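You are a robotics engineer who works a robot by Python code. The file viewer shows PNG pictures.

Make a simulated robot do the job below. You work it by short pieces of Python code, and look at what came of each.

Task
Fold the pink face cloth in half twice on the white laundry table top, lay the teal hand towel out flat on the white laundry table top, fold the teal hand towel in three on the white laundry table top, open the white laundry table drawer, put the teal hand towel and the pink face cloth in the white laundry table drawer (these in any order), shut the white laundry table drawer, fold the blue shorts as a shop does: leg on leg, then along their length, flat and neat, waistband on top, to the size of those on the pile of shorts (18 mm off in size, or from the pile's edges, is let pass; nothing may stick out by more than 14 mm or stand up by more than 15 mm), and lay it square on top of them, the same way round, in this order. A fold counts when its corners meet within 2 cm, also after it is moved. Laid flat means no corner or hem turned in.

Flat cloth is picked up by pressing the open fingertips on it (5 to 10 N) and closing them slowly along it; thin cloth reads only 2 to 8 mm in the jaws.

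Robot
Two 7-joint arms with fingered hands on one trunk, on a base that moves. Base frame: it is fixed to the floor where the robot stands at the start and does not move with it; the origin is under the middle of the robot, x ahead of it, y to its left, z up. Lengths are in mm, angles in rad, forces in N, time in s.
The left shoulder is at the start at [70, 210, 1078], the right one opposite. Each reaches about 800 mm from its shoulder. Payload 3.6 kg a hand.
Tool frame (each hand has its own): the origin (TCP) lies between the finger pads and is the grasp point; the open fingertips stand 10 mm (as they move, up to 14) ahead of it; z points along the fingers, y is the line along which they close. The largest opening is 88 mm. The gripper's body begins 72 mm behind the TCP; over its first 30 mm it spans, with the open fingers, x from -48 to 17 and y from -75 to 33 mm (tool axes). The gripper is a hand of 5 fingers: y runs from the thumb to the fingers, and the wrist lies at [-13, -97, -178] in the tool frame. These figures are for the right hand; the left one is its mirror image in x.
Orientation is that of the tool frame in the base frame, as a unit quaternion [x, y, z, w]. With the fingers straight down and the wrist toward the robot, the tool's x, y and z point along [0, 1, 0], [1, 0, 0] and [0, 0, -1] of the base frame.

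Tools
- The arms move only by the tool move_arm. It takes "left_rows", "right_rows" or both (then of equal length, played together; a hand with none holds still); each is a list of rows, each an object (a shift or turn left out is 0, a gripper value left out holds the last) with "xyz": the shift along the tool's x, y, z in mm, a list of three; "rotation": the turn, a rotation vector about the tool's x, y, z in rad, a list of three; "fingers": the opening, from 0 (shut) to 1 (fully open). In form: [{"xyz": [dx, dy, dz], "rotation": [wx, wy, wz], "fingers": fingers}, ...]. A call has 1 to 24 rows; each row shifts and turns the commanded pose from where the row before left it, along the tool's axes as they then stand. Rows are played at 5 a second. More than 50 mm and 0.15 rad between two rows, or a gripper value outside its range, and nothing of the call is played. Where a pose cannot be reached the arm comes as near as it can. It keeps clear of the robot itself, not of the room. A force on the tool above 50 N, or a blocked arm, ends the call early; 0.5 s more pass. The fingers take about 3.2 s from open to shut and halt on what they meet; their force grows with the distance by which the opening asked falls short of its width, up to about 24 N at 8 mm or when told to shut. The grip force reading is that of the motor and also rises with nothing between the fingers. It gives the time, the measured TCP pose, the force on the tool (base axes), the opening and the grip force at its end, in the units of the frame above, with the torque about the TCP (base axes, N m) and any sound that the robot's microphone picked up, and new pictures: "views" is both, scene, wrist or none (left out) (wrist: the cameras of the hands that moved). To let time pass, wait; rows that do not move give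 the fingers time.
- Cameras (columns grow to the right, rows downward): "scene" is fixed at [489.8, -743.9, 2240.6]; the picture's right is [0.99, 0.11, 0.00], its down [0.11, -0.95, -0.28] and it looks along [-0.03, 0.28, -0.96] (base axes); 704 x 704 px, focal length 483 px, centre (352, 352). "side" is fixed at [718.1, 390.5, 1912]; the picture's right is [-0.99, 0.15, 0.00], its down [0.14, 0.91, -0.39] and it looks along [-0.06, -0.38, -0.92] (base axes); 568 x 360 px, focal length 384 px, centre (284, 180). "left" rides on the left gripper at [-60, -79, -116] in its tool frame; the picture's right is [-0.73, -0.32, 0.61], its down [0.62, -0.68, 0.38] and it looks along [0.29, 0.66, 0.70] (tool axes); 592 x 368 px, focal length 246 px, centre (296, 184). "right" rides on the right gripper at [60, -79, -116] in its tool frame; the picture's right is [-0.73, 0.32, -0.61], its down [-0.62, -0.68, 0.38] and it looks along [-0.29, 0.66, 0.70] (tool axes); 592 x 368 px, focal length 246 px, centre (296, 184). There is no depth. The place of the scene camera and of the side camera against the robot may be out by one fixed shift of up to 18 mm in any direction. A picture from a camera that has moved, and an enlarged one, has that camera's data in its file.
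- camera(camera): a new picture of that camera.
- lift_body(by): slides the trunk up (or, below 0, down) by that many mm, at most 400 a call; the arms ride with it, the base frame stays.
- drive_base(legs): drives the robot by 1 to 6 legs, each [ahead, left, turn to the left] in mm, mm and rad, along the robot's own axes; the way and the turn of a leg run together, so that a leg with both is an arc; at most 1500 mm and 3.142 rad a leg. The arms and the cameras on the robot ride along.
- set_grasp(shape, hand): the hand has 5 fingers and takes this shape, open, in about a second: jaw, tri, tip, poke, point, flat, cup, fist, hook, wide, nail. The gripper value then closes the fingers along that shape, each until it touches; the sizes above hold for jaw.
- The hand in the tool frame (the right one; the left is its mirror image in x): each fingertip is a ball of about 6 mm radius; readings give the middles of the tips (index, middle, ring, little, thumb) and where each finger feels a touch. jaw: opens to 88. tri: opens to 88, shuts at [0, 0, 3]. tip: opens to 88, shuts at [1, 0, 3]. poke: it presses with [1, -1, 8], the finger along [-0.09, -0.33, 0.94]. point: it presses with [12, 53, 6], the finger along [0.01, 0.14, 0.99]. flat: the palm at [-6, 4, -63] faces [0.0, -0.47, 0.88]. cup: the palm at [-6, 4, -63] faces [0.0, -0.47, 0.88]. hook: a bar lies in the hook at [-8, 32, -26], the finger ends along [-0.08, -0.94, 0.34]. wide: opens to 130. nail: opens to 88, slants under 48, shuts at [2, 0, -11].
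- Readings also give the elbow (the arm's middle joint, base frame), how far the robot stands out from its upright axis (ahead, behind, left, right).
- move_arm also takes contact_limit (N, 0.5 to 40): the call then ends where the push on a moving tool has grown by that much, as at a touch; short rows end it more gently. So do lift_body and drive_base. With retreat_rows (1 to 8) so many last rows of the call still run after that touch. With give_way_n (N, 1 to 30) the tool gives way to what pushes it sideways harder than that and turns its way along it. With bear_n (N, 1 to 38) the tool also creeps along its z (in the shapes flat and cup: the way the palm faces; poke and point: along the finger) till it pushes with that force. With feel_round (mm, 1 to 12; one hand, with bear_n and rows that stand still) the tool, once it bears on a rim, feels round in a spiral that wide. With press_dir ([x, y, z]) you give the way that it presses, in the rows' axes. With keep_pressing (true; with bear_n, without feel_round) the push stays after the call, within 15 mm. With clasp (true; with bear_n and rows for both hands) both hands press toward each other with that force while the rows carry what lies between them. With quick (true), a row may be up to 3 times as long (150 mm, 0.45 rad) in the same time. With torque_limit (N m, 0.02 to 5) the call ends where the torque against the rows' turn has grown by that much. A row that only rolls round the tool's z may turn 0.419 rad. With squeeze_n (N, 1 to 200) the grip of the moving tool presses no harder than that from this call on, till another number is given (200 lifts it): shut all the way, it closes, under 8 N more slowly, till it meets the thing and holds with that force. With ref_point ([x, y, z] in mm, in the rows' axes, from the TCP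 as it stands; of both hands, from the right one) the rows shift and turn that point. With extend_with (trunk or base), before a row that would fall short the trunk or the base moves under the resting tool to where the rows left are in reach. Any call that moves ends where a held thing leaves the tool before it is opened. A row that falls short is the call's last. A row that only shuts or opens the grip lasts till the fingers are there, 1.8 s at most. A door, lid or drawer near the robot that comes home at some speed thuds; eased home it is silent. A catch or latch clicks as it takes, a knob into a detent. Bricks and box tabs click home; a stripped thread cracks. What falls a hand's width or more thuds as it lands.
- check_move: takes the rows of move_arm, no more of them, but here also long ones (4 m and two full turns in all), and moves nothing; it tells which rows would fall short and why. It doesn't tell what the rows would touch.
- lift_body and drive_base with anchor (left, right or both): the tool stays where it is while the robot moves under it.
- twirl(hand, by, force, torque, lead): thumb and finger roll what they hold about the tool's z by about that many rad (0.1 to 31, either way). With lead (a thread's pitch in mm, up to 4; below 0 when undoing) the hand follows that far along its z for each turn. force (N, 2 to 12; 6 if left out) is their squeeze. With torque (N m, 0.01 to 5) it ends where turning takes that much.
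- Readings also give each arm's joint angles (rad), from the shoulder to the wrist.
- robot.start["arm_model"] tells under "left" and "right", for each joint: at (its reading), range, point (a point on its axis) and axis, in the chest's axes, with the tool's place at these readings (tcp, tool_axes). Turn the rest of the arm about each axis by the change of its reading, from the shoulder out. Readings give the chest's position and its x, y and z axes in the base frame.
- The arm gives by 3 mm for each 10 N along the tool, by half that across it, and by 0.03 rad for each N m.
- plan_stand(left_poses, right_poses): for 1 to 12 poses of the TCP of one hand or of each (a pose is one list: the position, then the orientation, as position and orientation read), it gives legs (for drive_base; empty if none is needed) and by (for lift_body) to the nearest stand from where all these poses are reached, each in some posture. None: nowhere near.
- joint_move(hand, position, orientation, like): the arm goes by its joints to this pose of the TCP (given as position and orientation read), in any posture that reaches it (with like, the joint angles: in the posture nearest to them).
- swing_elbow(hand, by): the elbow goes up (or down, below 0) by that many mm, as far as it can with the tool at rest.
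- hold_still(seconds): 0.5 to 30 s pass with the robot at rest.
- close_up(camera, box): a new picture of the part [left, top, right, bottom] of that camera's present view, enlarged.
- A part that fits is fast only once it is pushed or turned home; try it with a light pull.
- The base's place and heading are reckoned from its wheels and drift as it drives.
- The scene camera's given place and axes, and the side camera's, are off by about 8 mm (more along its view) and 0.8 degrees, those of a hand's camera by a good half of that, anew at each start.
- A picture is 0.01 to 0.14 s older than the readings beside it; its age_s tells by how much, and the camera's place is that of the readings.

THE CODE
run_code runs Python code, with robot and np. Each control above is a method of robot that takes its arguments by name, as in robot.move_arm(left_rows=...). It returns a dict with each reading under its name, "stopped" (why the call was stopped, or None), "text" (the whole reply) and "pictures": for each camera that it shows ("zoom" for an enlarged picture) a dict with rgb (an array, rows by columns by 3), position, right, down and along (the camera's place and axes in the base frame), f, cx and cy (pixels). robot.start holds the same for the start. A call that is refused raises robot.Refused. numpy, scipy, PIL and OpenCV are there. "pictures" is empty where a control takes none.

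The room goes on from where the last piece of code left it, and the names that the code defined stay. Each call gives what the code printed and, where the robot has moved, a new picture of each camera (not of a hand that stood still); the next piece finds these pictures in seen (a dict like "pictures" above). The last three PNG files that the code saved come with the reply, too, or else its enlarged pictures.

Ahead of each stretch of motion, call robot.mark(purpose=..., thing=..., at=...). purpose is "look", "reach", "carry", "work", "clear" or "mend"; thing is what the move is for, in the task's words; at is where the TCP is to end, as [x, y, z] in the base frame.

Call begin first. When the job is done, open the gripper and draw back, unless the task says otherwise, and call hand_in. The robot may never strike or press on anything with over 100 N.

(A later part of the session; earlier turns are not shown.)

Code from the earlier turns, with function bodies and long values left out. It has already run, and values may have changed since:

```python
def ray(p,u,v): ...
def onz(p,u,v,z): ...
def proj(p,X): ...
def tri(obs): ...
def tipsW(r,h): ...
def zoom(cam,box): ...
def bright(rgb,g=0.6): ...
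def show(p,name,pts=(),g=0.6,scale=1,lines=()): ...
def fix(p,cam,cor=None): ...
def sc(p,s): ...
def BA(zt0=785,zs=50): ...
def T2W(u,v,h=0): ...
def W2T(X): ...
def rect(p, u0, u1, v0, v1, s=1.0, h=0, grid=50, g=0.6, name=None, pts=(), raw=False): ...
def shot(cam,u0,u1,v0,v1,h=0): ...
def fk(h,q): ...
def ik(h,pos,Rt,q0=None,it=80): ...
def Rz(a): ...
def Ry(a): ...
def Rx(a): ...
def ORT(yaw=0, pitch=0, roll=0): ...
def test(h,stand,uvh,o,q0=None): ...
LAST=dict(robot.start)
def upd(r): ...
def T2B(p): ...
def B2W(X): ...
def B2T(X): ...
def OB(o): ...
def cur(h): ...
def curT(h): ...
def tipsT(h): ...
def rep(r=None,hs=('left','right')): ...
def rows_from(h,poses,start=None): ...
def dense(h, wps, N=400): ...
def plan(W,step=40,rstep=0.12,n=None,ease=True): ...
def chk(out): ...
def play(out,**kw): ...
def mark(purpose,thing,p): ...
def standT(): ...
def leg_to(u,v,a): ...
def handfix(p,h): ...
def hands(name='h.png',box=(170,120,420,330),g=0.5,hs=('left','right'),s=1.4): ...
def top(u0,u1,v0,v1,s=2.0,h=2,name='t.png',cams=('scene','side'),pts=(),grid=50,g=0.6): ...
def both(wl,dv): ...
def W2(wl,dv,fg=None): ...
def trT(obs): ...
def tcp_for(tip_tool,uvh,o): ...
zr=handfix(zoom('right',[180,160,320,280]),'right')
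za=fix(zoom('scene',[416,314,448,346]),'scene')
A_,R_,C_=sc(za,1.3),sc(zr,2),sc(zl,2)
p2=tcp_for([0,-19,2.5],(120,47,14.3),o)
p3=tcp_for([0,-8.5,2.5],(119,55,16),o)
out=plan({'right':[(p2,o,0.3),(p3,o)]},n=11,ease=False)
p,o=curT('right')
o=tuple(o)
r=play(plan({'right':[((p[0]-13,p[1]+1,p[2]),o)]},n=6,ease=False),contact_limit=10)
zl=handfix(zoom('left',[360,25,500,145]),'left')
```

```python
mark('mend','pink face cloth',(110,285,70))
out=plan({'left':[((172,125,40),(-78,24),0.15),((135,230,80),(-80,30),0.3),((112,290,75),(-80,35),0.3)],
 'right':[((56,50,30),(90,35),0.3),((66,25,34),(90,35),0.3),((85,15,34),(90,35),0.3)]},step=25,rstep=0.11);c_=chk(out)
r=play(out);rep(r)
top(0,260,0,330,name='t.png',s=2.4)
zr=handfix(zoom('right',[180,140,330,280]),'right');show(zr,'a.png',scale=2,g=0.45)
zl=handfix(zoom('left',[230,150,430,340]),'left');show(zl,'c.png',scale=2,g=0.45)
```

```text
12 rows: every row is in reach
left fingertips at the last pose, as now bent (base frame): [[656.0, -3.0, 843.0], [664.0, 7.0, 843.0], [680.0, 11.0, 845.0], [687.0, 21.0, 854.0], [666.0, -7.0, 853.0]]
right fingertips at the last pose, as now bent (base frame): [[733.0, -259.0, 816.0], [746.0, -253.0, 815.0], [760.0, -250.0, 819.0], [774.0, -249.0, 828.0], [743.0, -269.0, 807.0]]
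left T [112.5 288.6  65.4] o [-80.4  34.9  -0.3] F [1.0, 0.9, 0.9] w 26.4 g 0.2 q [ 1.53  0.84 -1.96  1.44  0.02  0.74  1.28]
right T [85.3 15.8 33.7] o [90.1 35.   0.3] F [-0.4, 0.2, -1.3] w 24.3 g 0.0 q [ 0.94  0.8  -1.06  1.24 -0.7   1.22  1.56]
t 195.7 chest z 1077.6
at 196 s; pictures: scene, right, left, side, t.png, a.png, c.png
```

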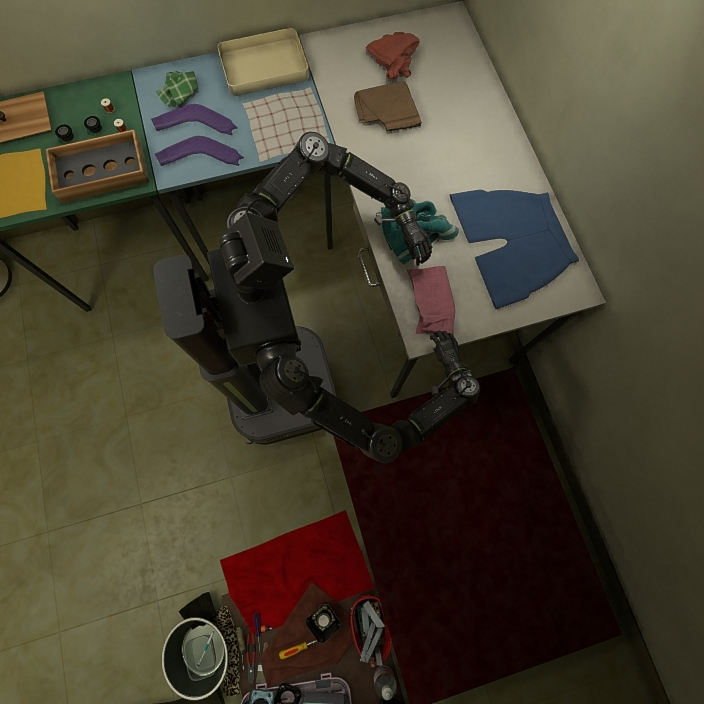

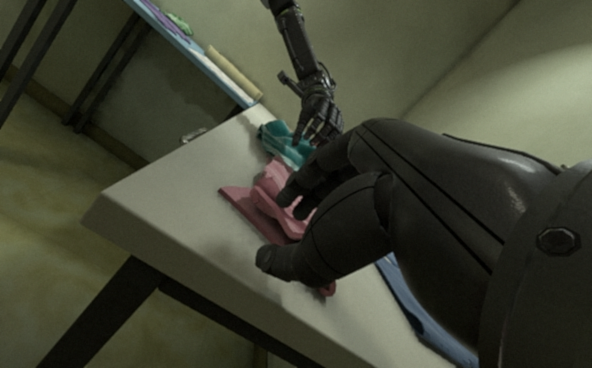

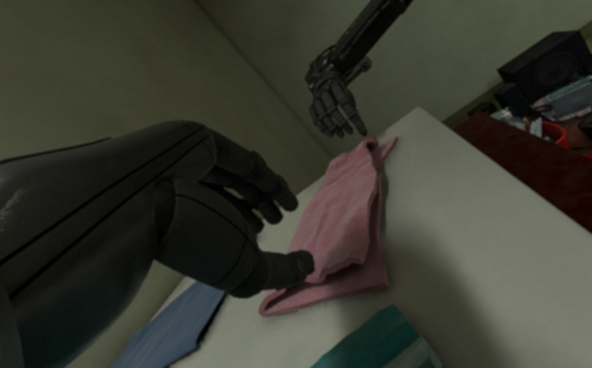

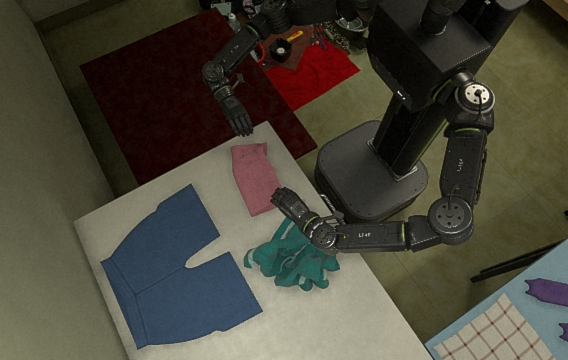

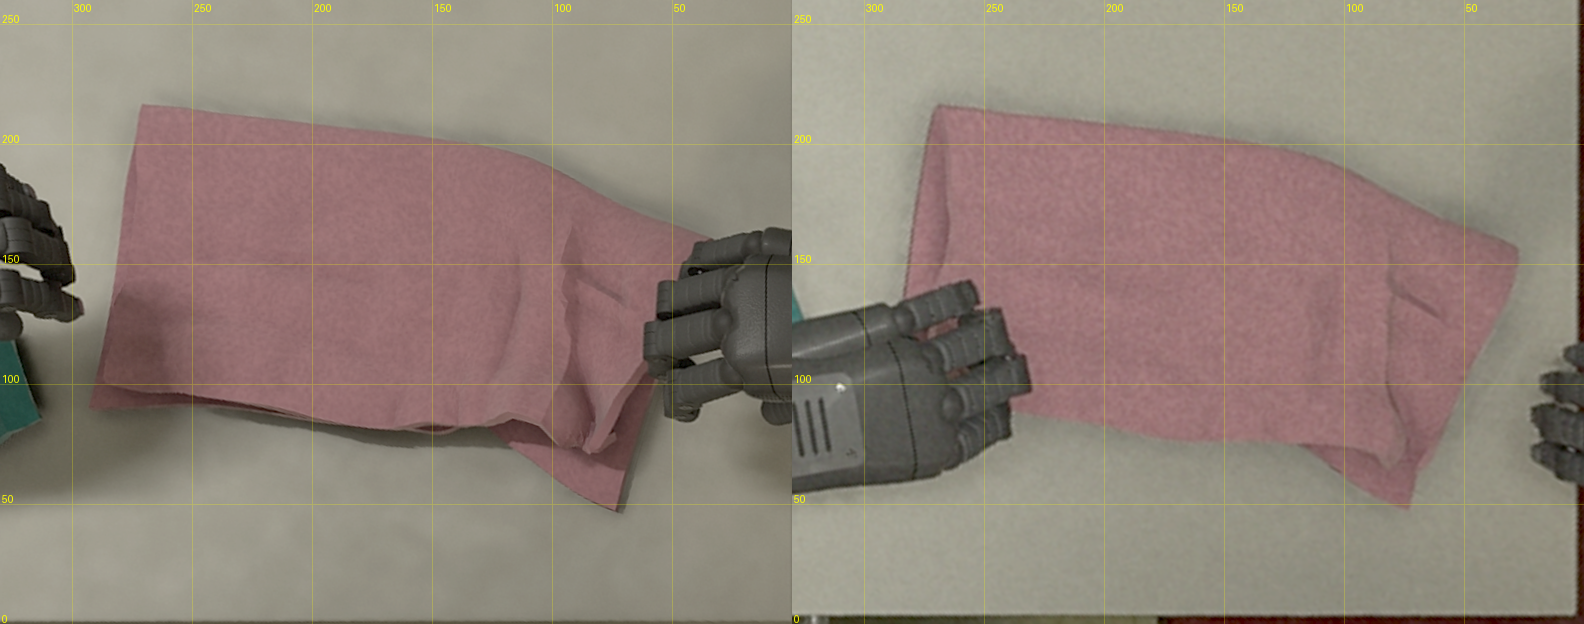

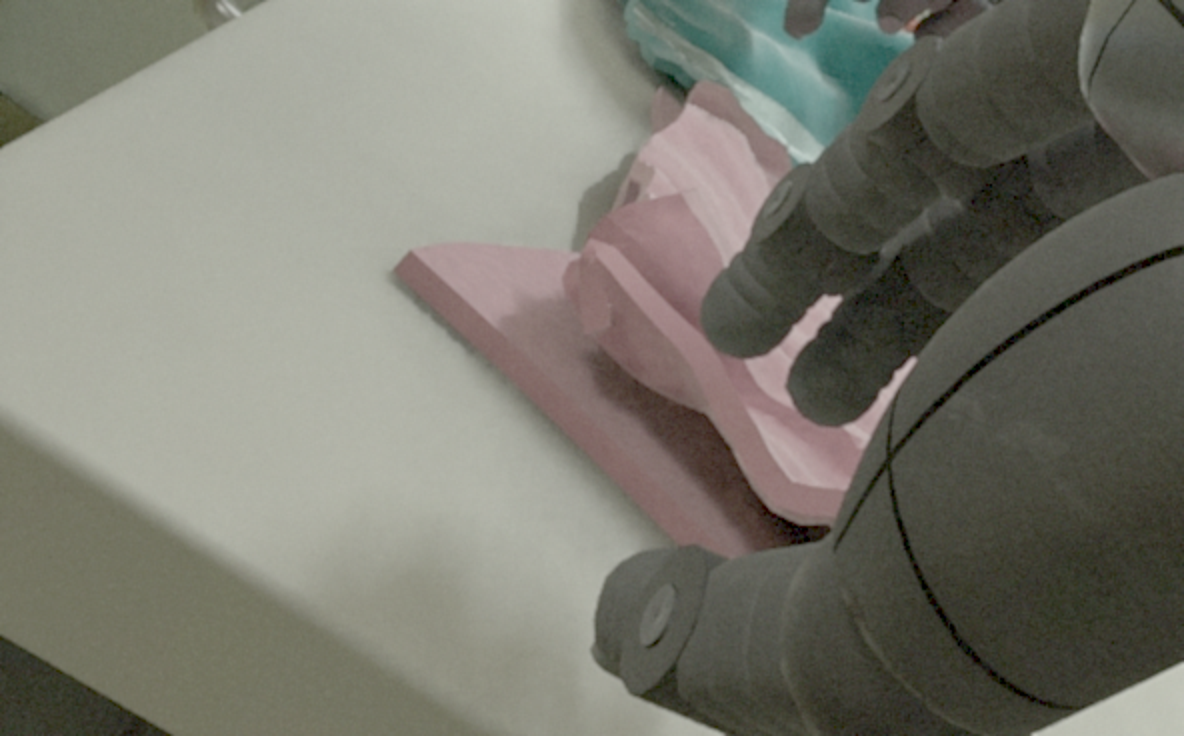

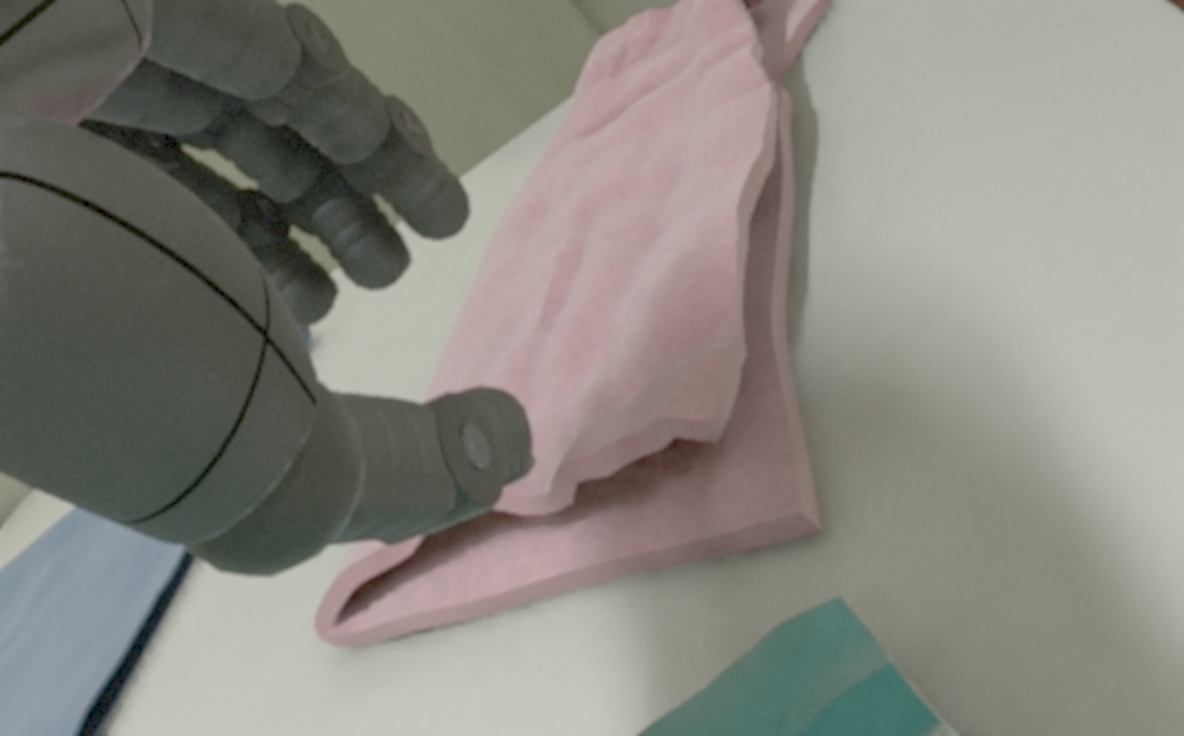

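```python
za=fix(zoom('scene',[402,258,434,290]),'scene');show(za,'b.png',scale=1.3)
zs=fix(zoom('scene',[410,312,442,344]),'scene');show(zs,'d.png',scale=1.3)
zb=fix(zoom('side',[244,130,284,162]),'side');show(zb,'e.png',scale=2)
```

```text
at 196 s; pictures: b.png, d.png, e.png
```

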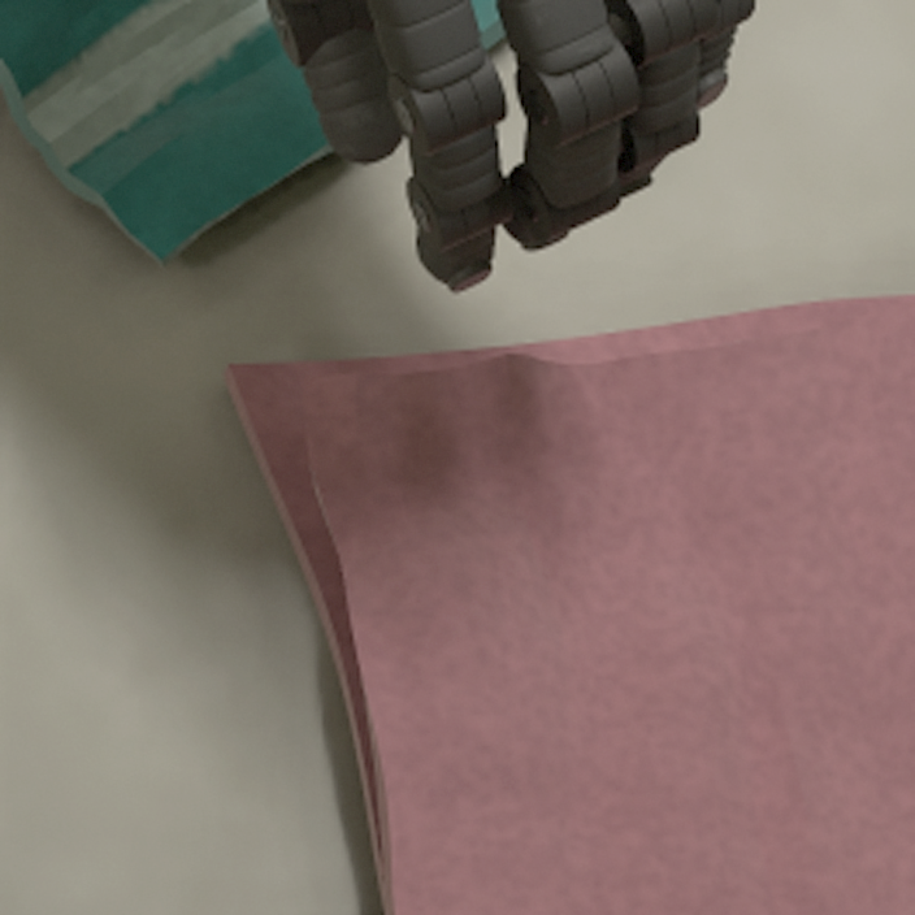

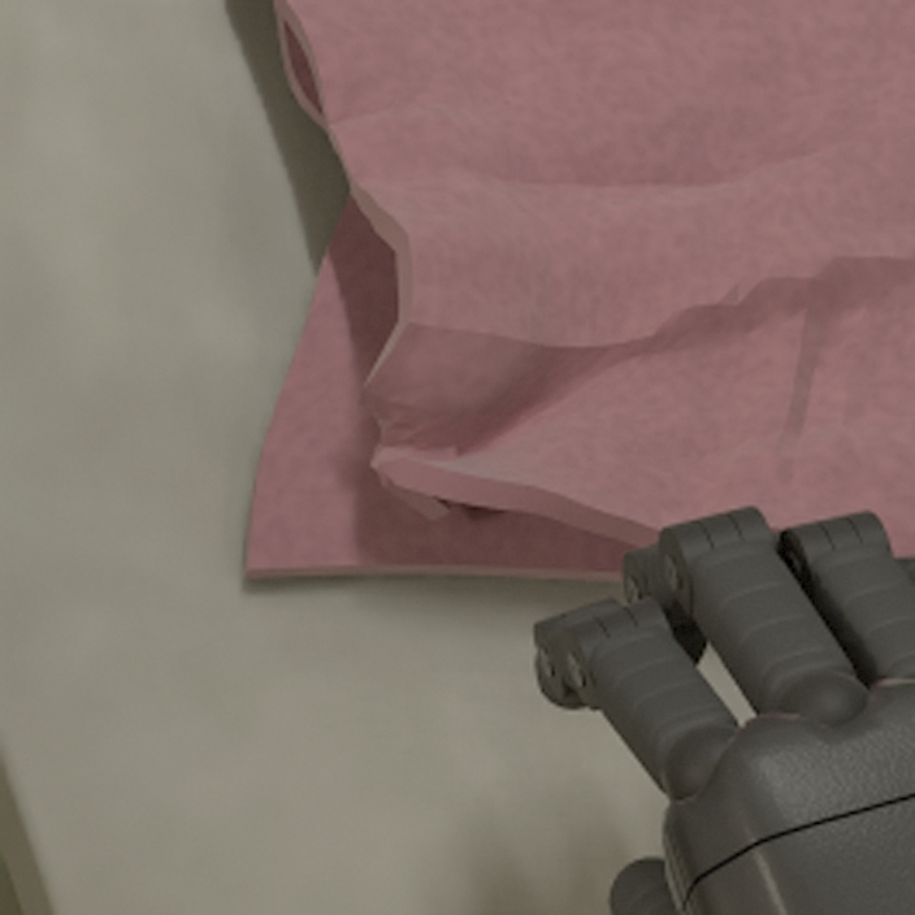

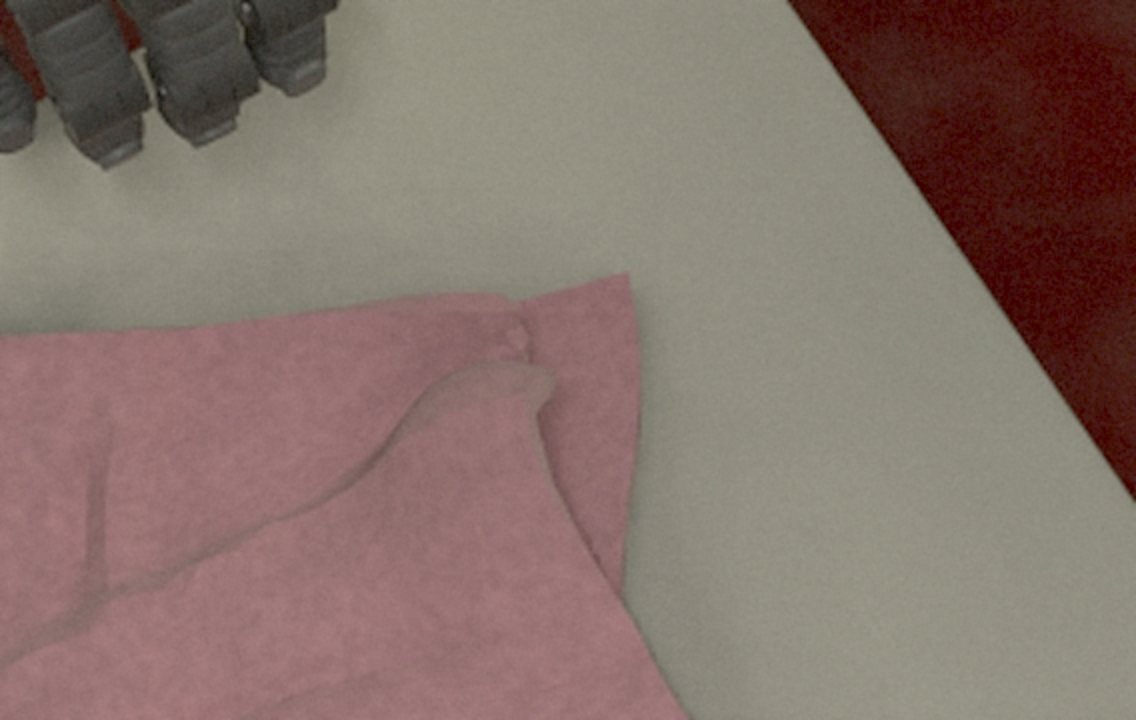

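```python
A_,S_,R_,C_,B_=sc(za,1.3),sc(zs,1.3),sc(zr,2),sc(zl,2),sc(zb,2)
print('BL',trT([(A_,230,365),(C_,800,513)]));print('TL',trT([(A_,300,372),(C_,716,425)]))
print('L crease',trT([(A_,515,355),(C_,560,470)]))
print('BR',trT([(S_,247,572),(R_,412,251),(B_,627,272)]));print('C',trT([(S_,438,513),(R_,597,332)]));print('apex',trT([(S_,390,470),(R_,595,243),(B_,505,297)]))
print('fin mid',trT([(S_,550,497),(R_,712,372)]))
```

```text
BL (array([ 89.7, 290.3,   9.2]), [1.3, 1.3])
TL (array([ 95.7, 280.6,  21.8]), [0.6, 0.6])
L crease (array([128.7, 273.6,  22.3]), [0.2, 0.2])
BR (array([47.1, 73.5,  4. ]), [0.9, 0.6, 0.6])
C (array([75.5, 71.1, 13.1]), [0.4, 0.4])
apex (array([68.1, 77.2, 22. ]), [0.1, 0.6, 0.7])
fin mid (array([91.1, 66.5, 21.1]), [0.9, 0.9])
at 196 s; pictures: none, as the robot has not moved
```

```python
ol=(-80,35,0);orr=(72,35,0)
tl=[0,-19,2.5]
L1_=tcp_for(tl,(107,302,17),ol);L2_=tcp_for(tl,(111,274,15),ol);L3_=tcp_for([0,-8,2.5],(112,269,16.5),ol)
R1_=tcp_for(tl,(82,40,16),orr);R2_=tcp_for(tl,(89,62,14.3),orr);R3_=tcp_for([0,-8,2.5],(91,68,16),orr)
mark('mend','pink face cloth',R3_)
out=plan({'left':[(L1_,ol,0.3),(L2_,ol,0.3)],'right':[(R1_,orr,0.3),(R2_,orr,0.3)]},step=9);c_=chk(out)
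r=play(out);rep(r)
hands(box=(200,160,390,290),name='h0.png')
out=plan({'left':[(L3_,ol)],'right':[(R3_,orr)]},n=5,ease=False)
for k in out:
    for i,row in enumerate(out[k]): row['fingers']=[0.24,0.18,0.12,0.06,0][i]
    out[k]+=[{}]*3
r=play(out,squeeze_n=5);rep(r)
hands(box=(200,160,390,290))
```

```text
10 rows: every row is in reach
left fingertips at the last pose, as now bent (base frame): [[679.0, -46.0, 816.0], [690.0, -38.0, 817.0], [701.0, -29.0, 820.0], [710.0, -19.0, 829.0], [665.0, -16.0, 796.0]]
right fingertips at the last pose, as now bent (base frame): [[720.0, -190.0, 816.0], [734.0, -188.0, 815.0], [748.0, -189.0, 819.0], [761.0, -192.0, 828.0], [727.0, -221.0, 794.0]]
left T [113.9 259.7  28.6] o [-79.5  35.3   0. ] F [0.3, 1.8, 0.8] w 26.4 g 0.1 q [ 1.42  0.76 -1.92  1.4   0.04  0.67  1.21]
right T [93.7 74.9 27.6] o [71.8 35.   0.1] F [0.4, 0.3, -0.9] w 24.3 g 0.0 q [ 0.86  0.86 -1.12  1.57 -0.81  0.65  1.8 ]
t 198.3 chest z 1077.6
left T [113.7 264.2  23.2] o [-80.2  34.7   0.2] F [0.8, 0.9, 0.5] w 0.0 g 4.8 q [ 1.41  0.76 -1.92  1.38  0.04  0.69  1.2 ]
right T [92.3 73.  22.5] o [71.8 35.   0.1] F [0.0, 0.2, -0.8] w 4.5 g 5.1 q [ 0.85  0.86 -1.12  1.56 -0.81  0.65  1.78]
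t 200.4 chest z 1077.6
at 200 s; pictures: scene, right, left, side, h0.png, h.png
```

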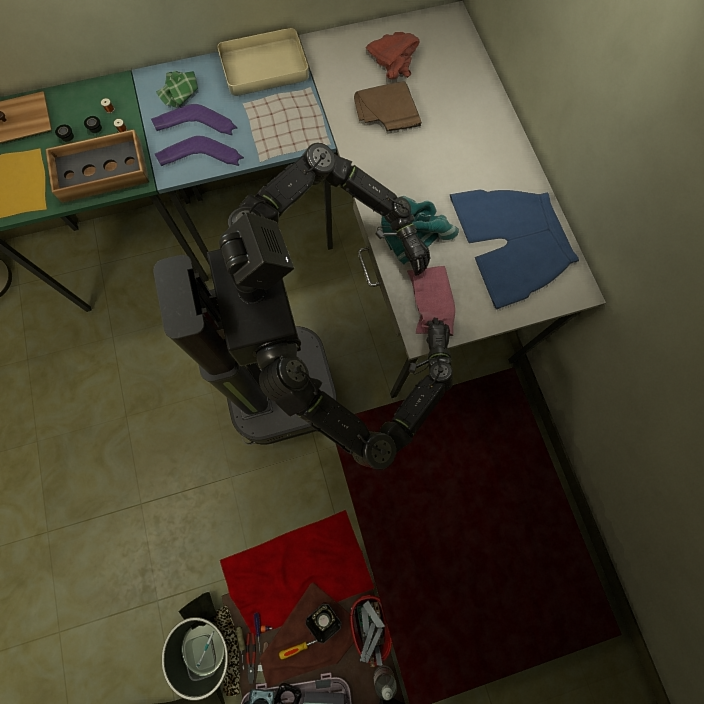

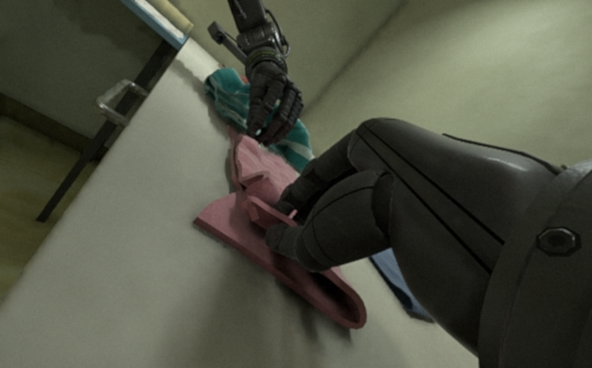

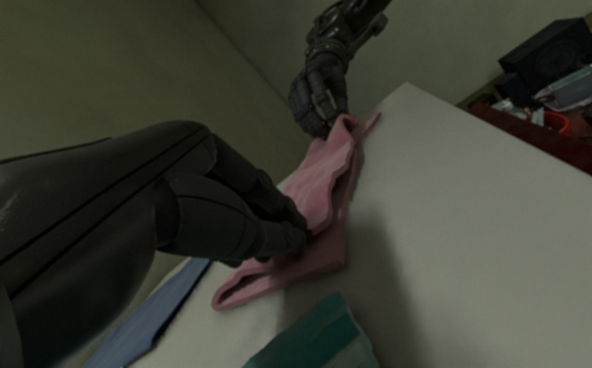

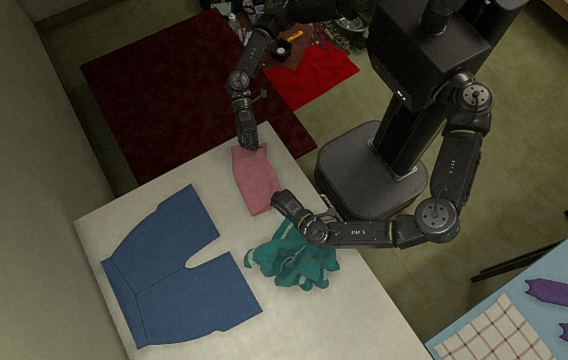

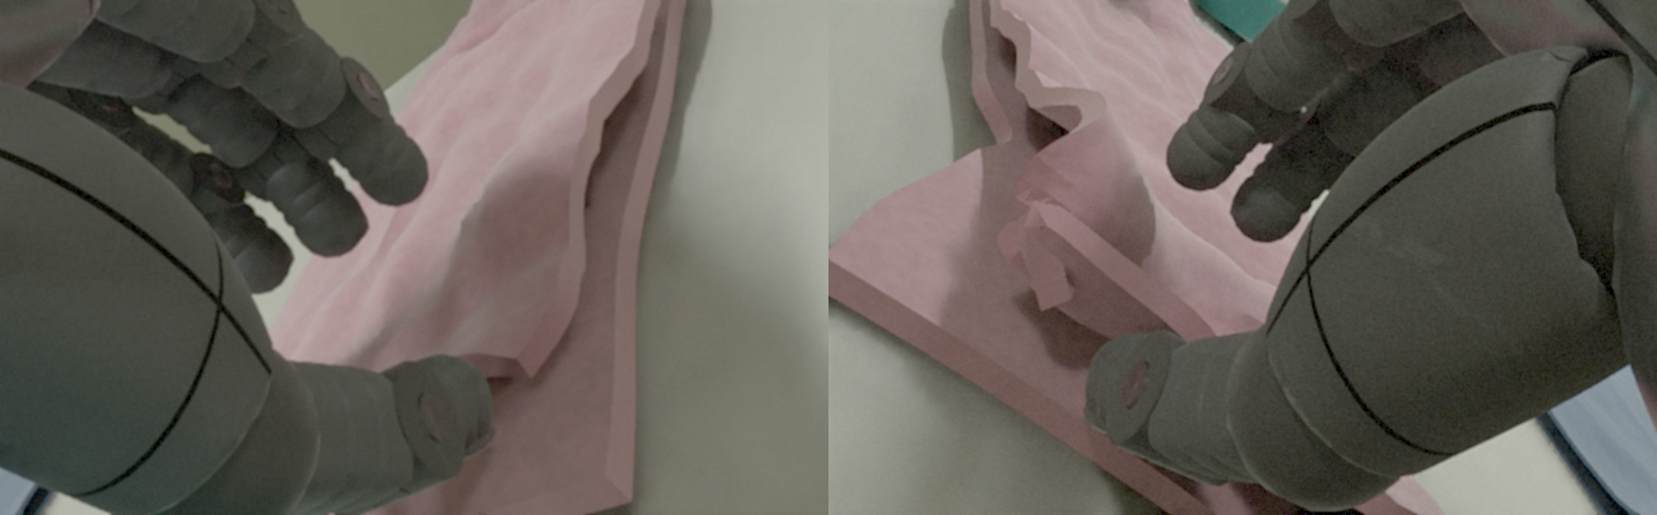

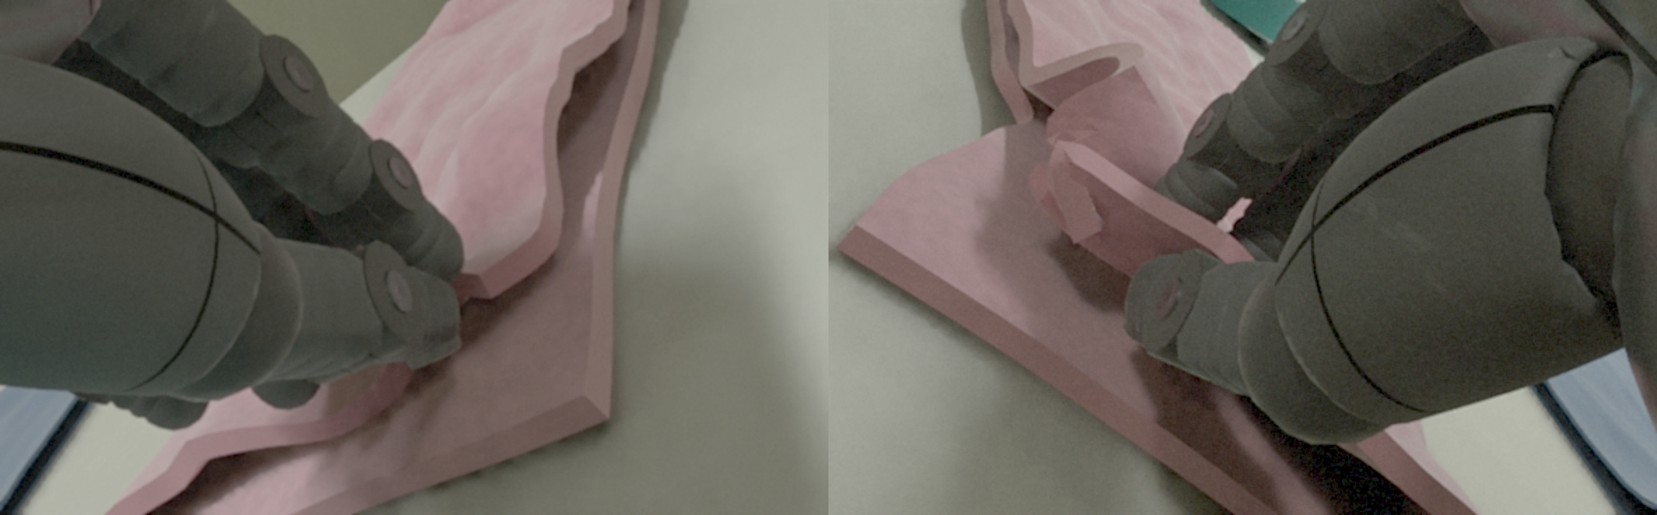

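```python
import inspect
print(curT('left'),curT('right'))
top(0,320,-20,340,3,8,'t.png')
```

```text
(array([113.697, 264.249,  23.2  ]), array([-80.198,  34.72 ,   0.169])) (array([92.347, 73.016, 22.5  ]), array([71.762, 34.952,  0.138]))
at 200 s; pictures: t.png
```

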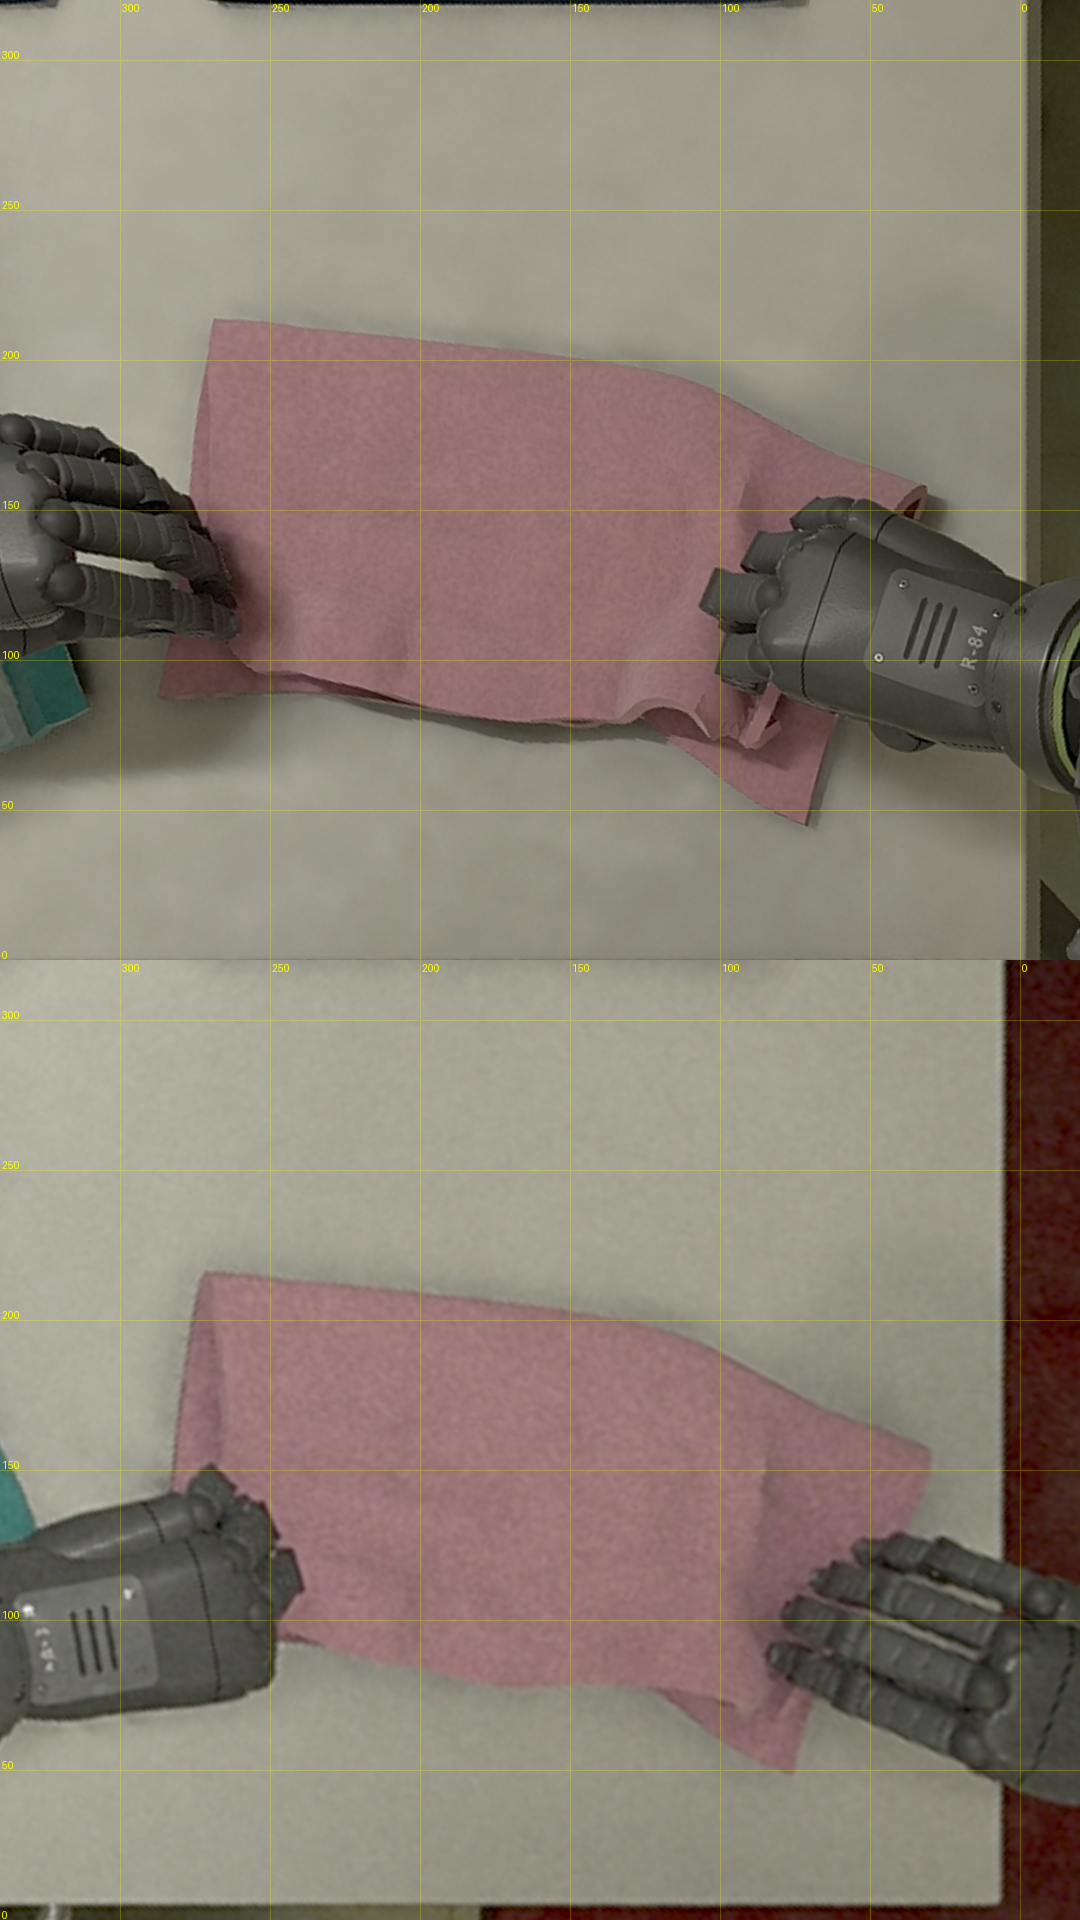

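```python
hands('h.png',box=(150,100,450,340),s=1.0)
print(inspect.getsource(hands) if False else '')
rep()
print(tipsT('left'),tipsT('right'))
```

```text
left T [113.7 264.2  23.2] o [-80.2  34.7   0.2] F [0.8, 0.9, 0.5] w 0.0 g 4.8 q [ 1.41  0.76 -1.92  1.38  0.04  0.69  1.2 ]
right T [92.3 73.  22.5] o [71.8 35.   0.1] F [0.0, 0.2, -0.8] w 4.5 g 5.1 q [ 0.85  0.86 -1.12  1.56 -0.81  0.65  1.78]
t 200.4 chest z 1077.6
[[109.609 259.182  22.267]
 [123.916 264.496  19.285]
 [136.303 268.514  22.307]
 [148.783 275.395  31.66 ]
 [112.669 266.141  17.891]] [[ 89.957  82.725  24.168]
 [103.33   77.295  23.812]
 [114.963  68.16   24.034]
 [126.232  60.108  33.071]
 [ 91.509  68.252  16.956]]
at 200 s; pictures: h.png
```

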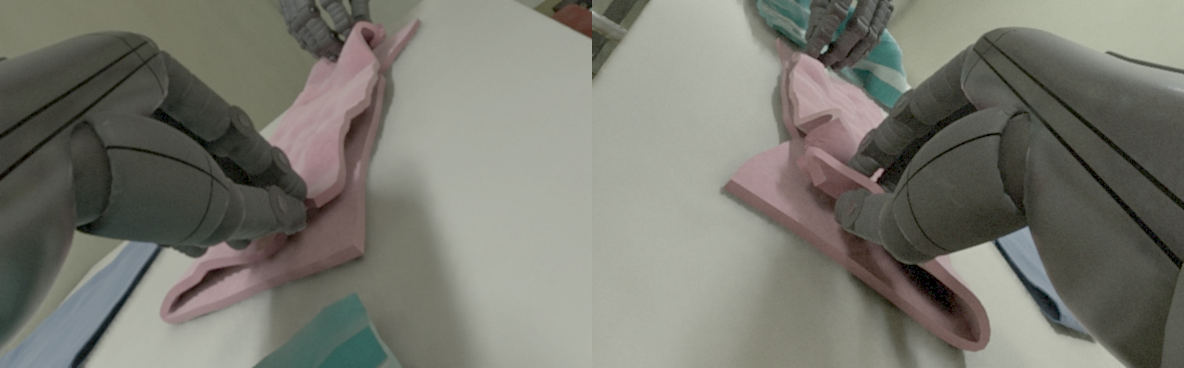

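```python
p=zoom('left',[230,130,400,260]); show(sc(p,1) if False else p,'a.png',g=0.5)
p=zoom('right',[190,110,360,260]); show(p,'b.png',g=0.5)
```

```text
at 200 s; pictures: a.png, b.png
```

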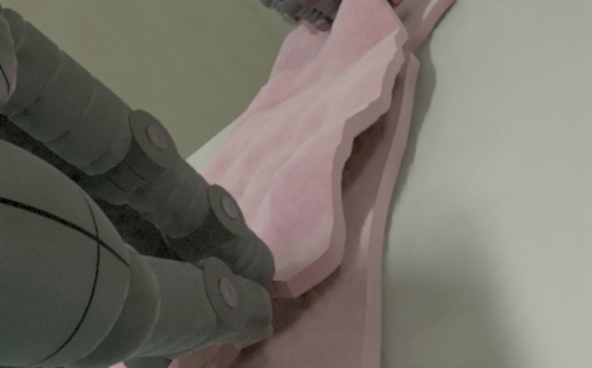

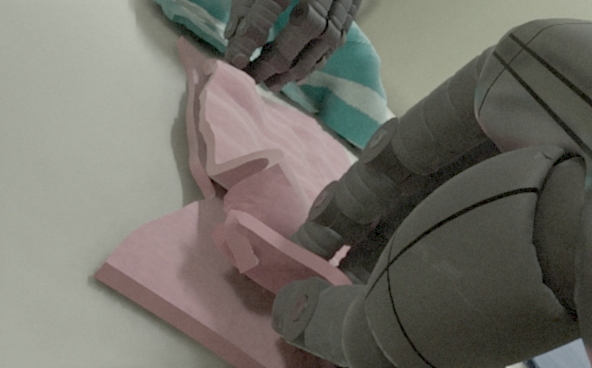

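```python
pl=handfix(zoom('left',[250,140,400,270]),'left')
pr=handfix(zoom('right',[170,10,290,90]),'right')
ps=shot('scene',60,160,220,310,10)
print(type(ps))
show(pl,'a.png',g=0.5,scale=1.5);show(pr,'b.png',g=0.5,scale=1.5);show(ps,'c.png',g=0.6)
```

```text
<class 'dict'>
at 200 s; pictures: a.png, b.png, c.png
```

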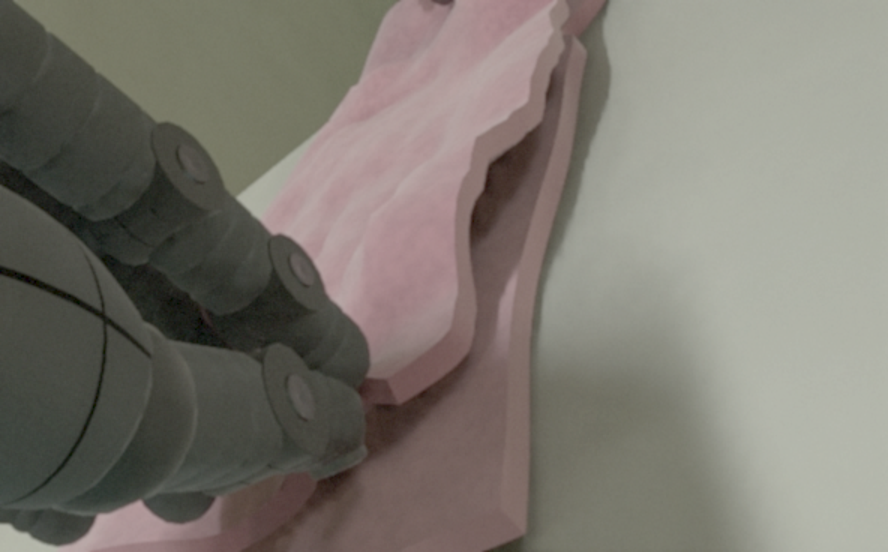

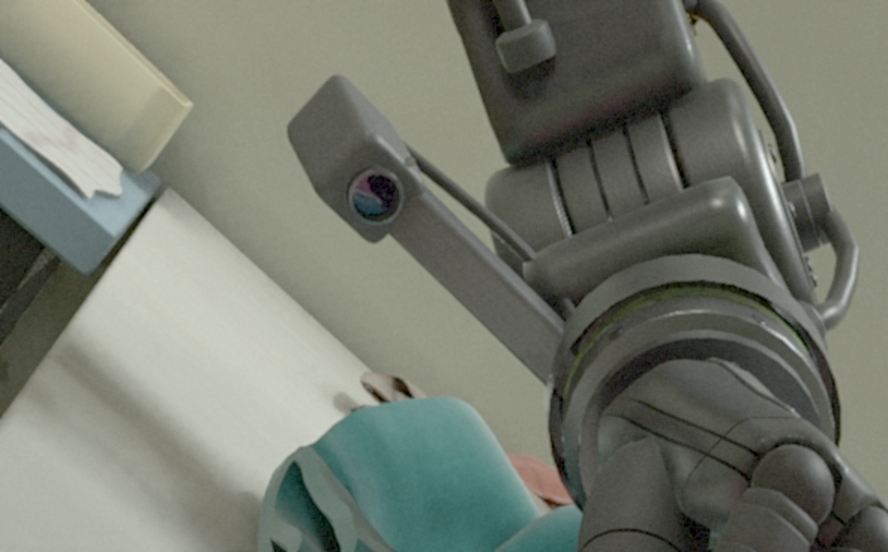

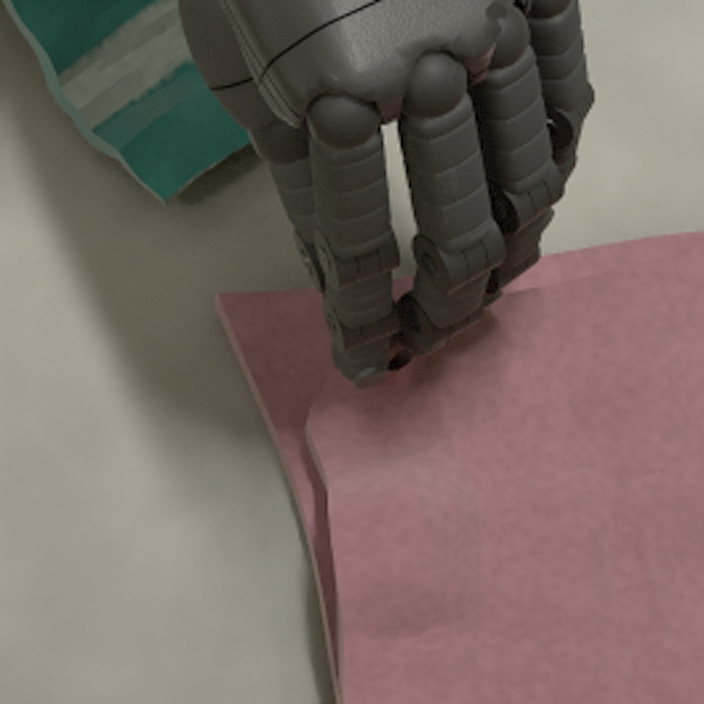

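```python
print(trT([(pl,388/1.5,380/1.5),(ps,333,372)]))
print(trT([(pl,452/1.5,325/1.5),(ps,310,425)]))
print(trT([(pl,508/1.5,512/1.5),(ps,220,295)]))
print(trT([(pl,458/1.5,205/1.5),(ps,328,490)]))
```

```text
(array([103.8, 261.6,  15.8]), [0.9, 0.9])
(array([ 96.1, 252.5,  13.4]), [0.8, 0.8])
(array([ 88.7, 287.4,   7.9]), [0.4, 0.4])
(array([ 91.8, 234.4,  21.1]), [0.2, 0.2])
at 200 s; pictures: none, as the robot has not moved
```

```python
mark('mend','pink face cloth',(120,262,19))
out=plan({'left':[((116,264,33),(-81,22),0.12),((120,262,30),(-82,6),0.30),((120,262,24),(-82,6),0.30)]},step=12,rstep=.1)
print(len(out['left_rows']))
r=upd(play(out,contact_limit=6)) if False else play(out)
rep(); print(tipsT('left'))
hands('h.png',box=(200,110,440,320),hs=('left',),s=1.4)
```

```text
8
left T [119.6 261.5  23.4] o [-82.1   6.    0.1] F [0.1, 0.8, 0.7] w 26.4 g 0.0 q [ 1.78  0.53 -2.29  1.4  -0.35  0.59  1.78]
right T [92.4 72.9 22.5] o [71.8 35.   0.1] F [0.1, -0.3, -1.0] w 4.5 g 4.7 q [ 0.85  0.86 -1.12  1.56 -0.81  0.65  1.78]
t 202.6 chest z 1078.5
[[117.72  241.394  22.328]
 [131.358 244.234  22.666]
 [144.945 245.951  24.93 ]
 [158.342 247.431  35.762]
 [116.691 280.838  19.435]]
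at 203 s; pictures: scene, left, side, h.png
```

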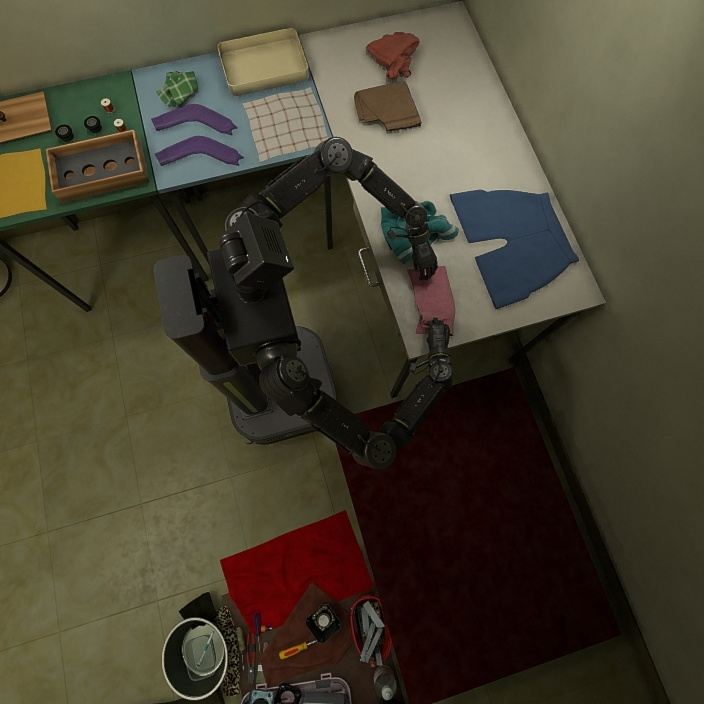

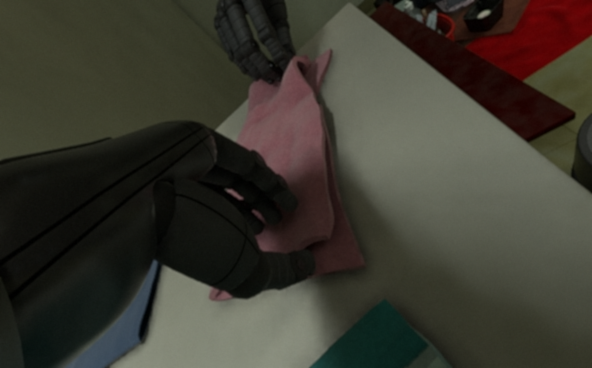

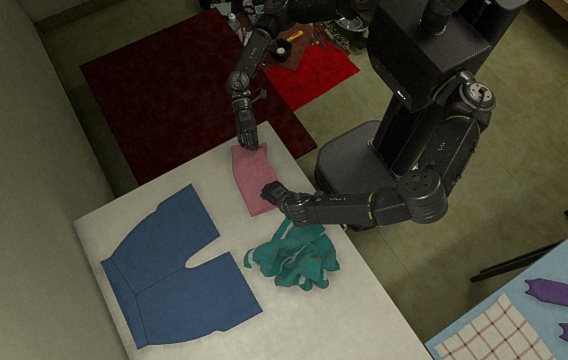

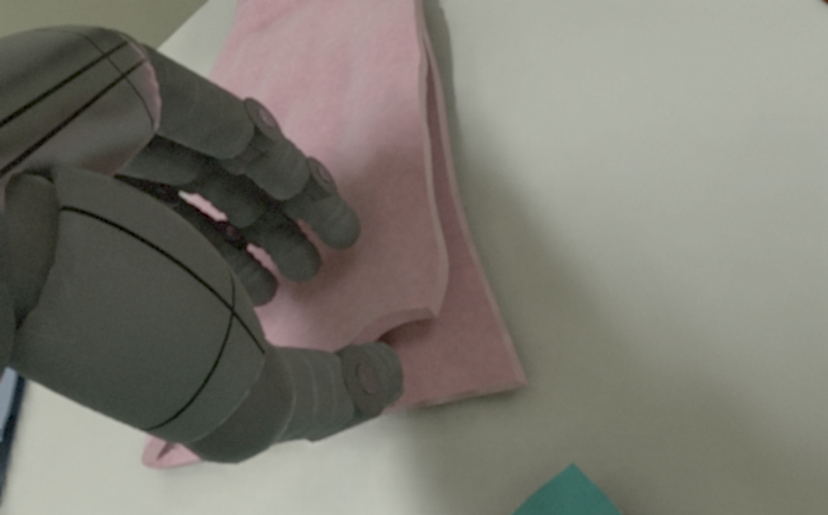

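```python
mark('mend','pink face cloth',(118,250,17.5))
out=plan({'left':[((120,261.5,17.5),(-82,6),0.30)]},step=3,ease=False)
out['left_rows']+= [{}]*2
r=play(out,contact_limit=5)
rep(hs=('left',)); print(tipsT('left'))
hands('h.png',box=(200,110,440,320),hs=('left',),s=1.4)
```

```text
left T [119.8 261.6  18. ] o [-82.1   6.    0.1] F [0.3, 0.8, 0.5] w 26.4 g 0.1 q [ 1.76  0.53 -2.28  1.4  -0.35  0.59  1.77]
t 203.6 chest z 1078.5
[[117.982 241.501  16.928]
 [131.62  244.341  17.266]
 [145.207 246.058  19.53 ]
 [158.604 247.538  30.362]
 [116.953 280.945  14.035]]
at 204 s; pictures: scene, left, side, h.png
```

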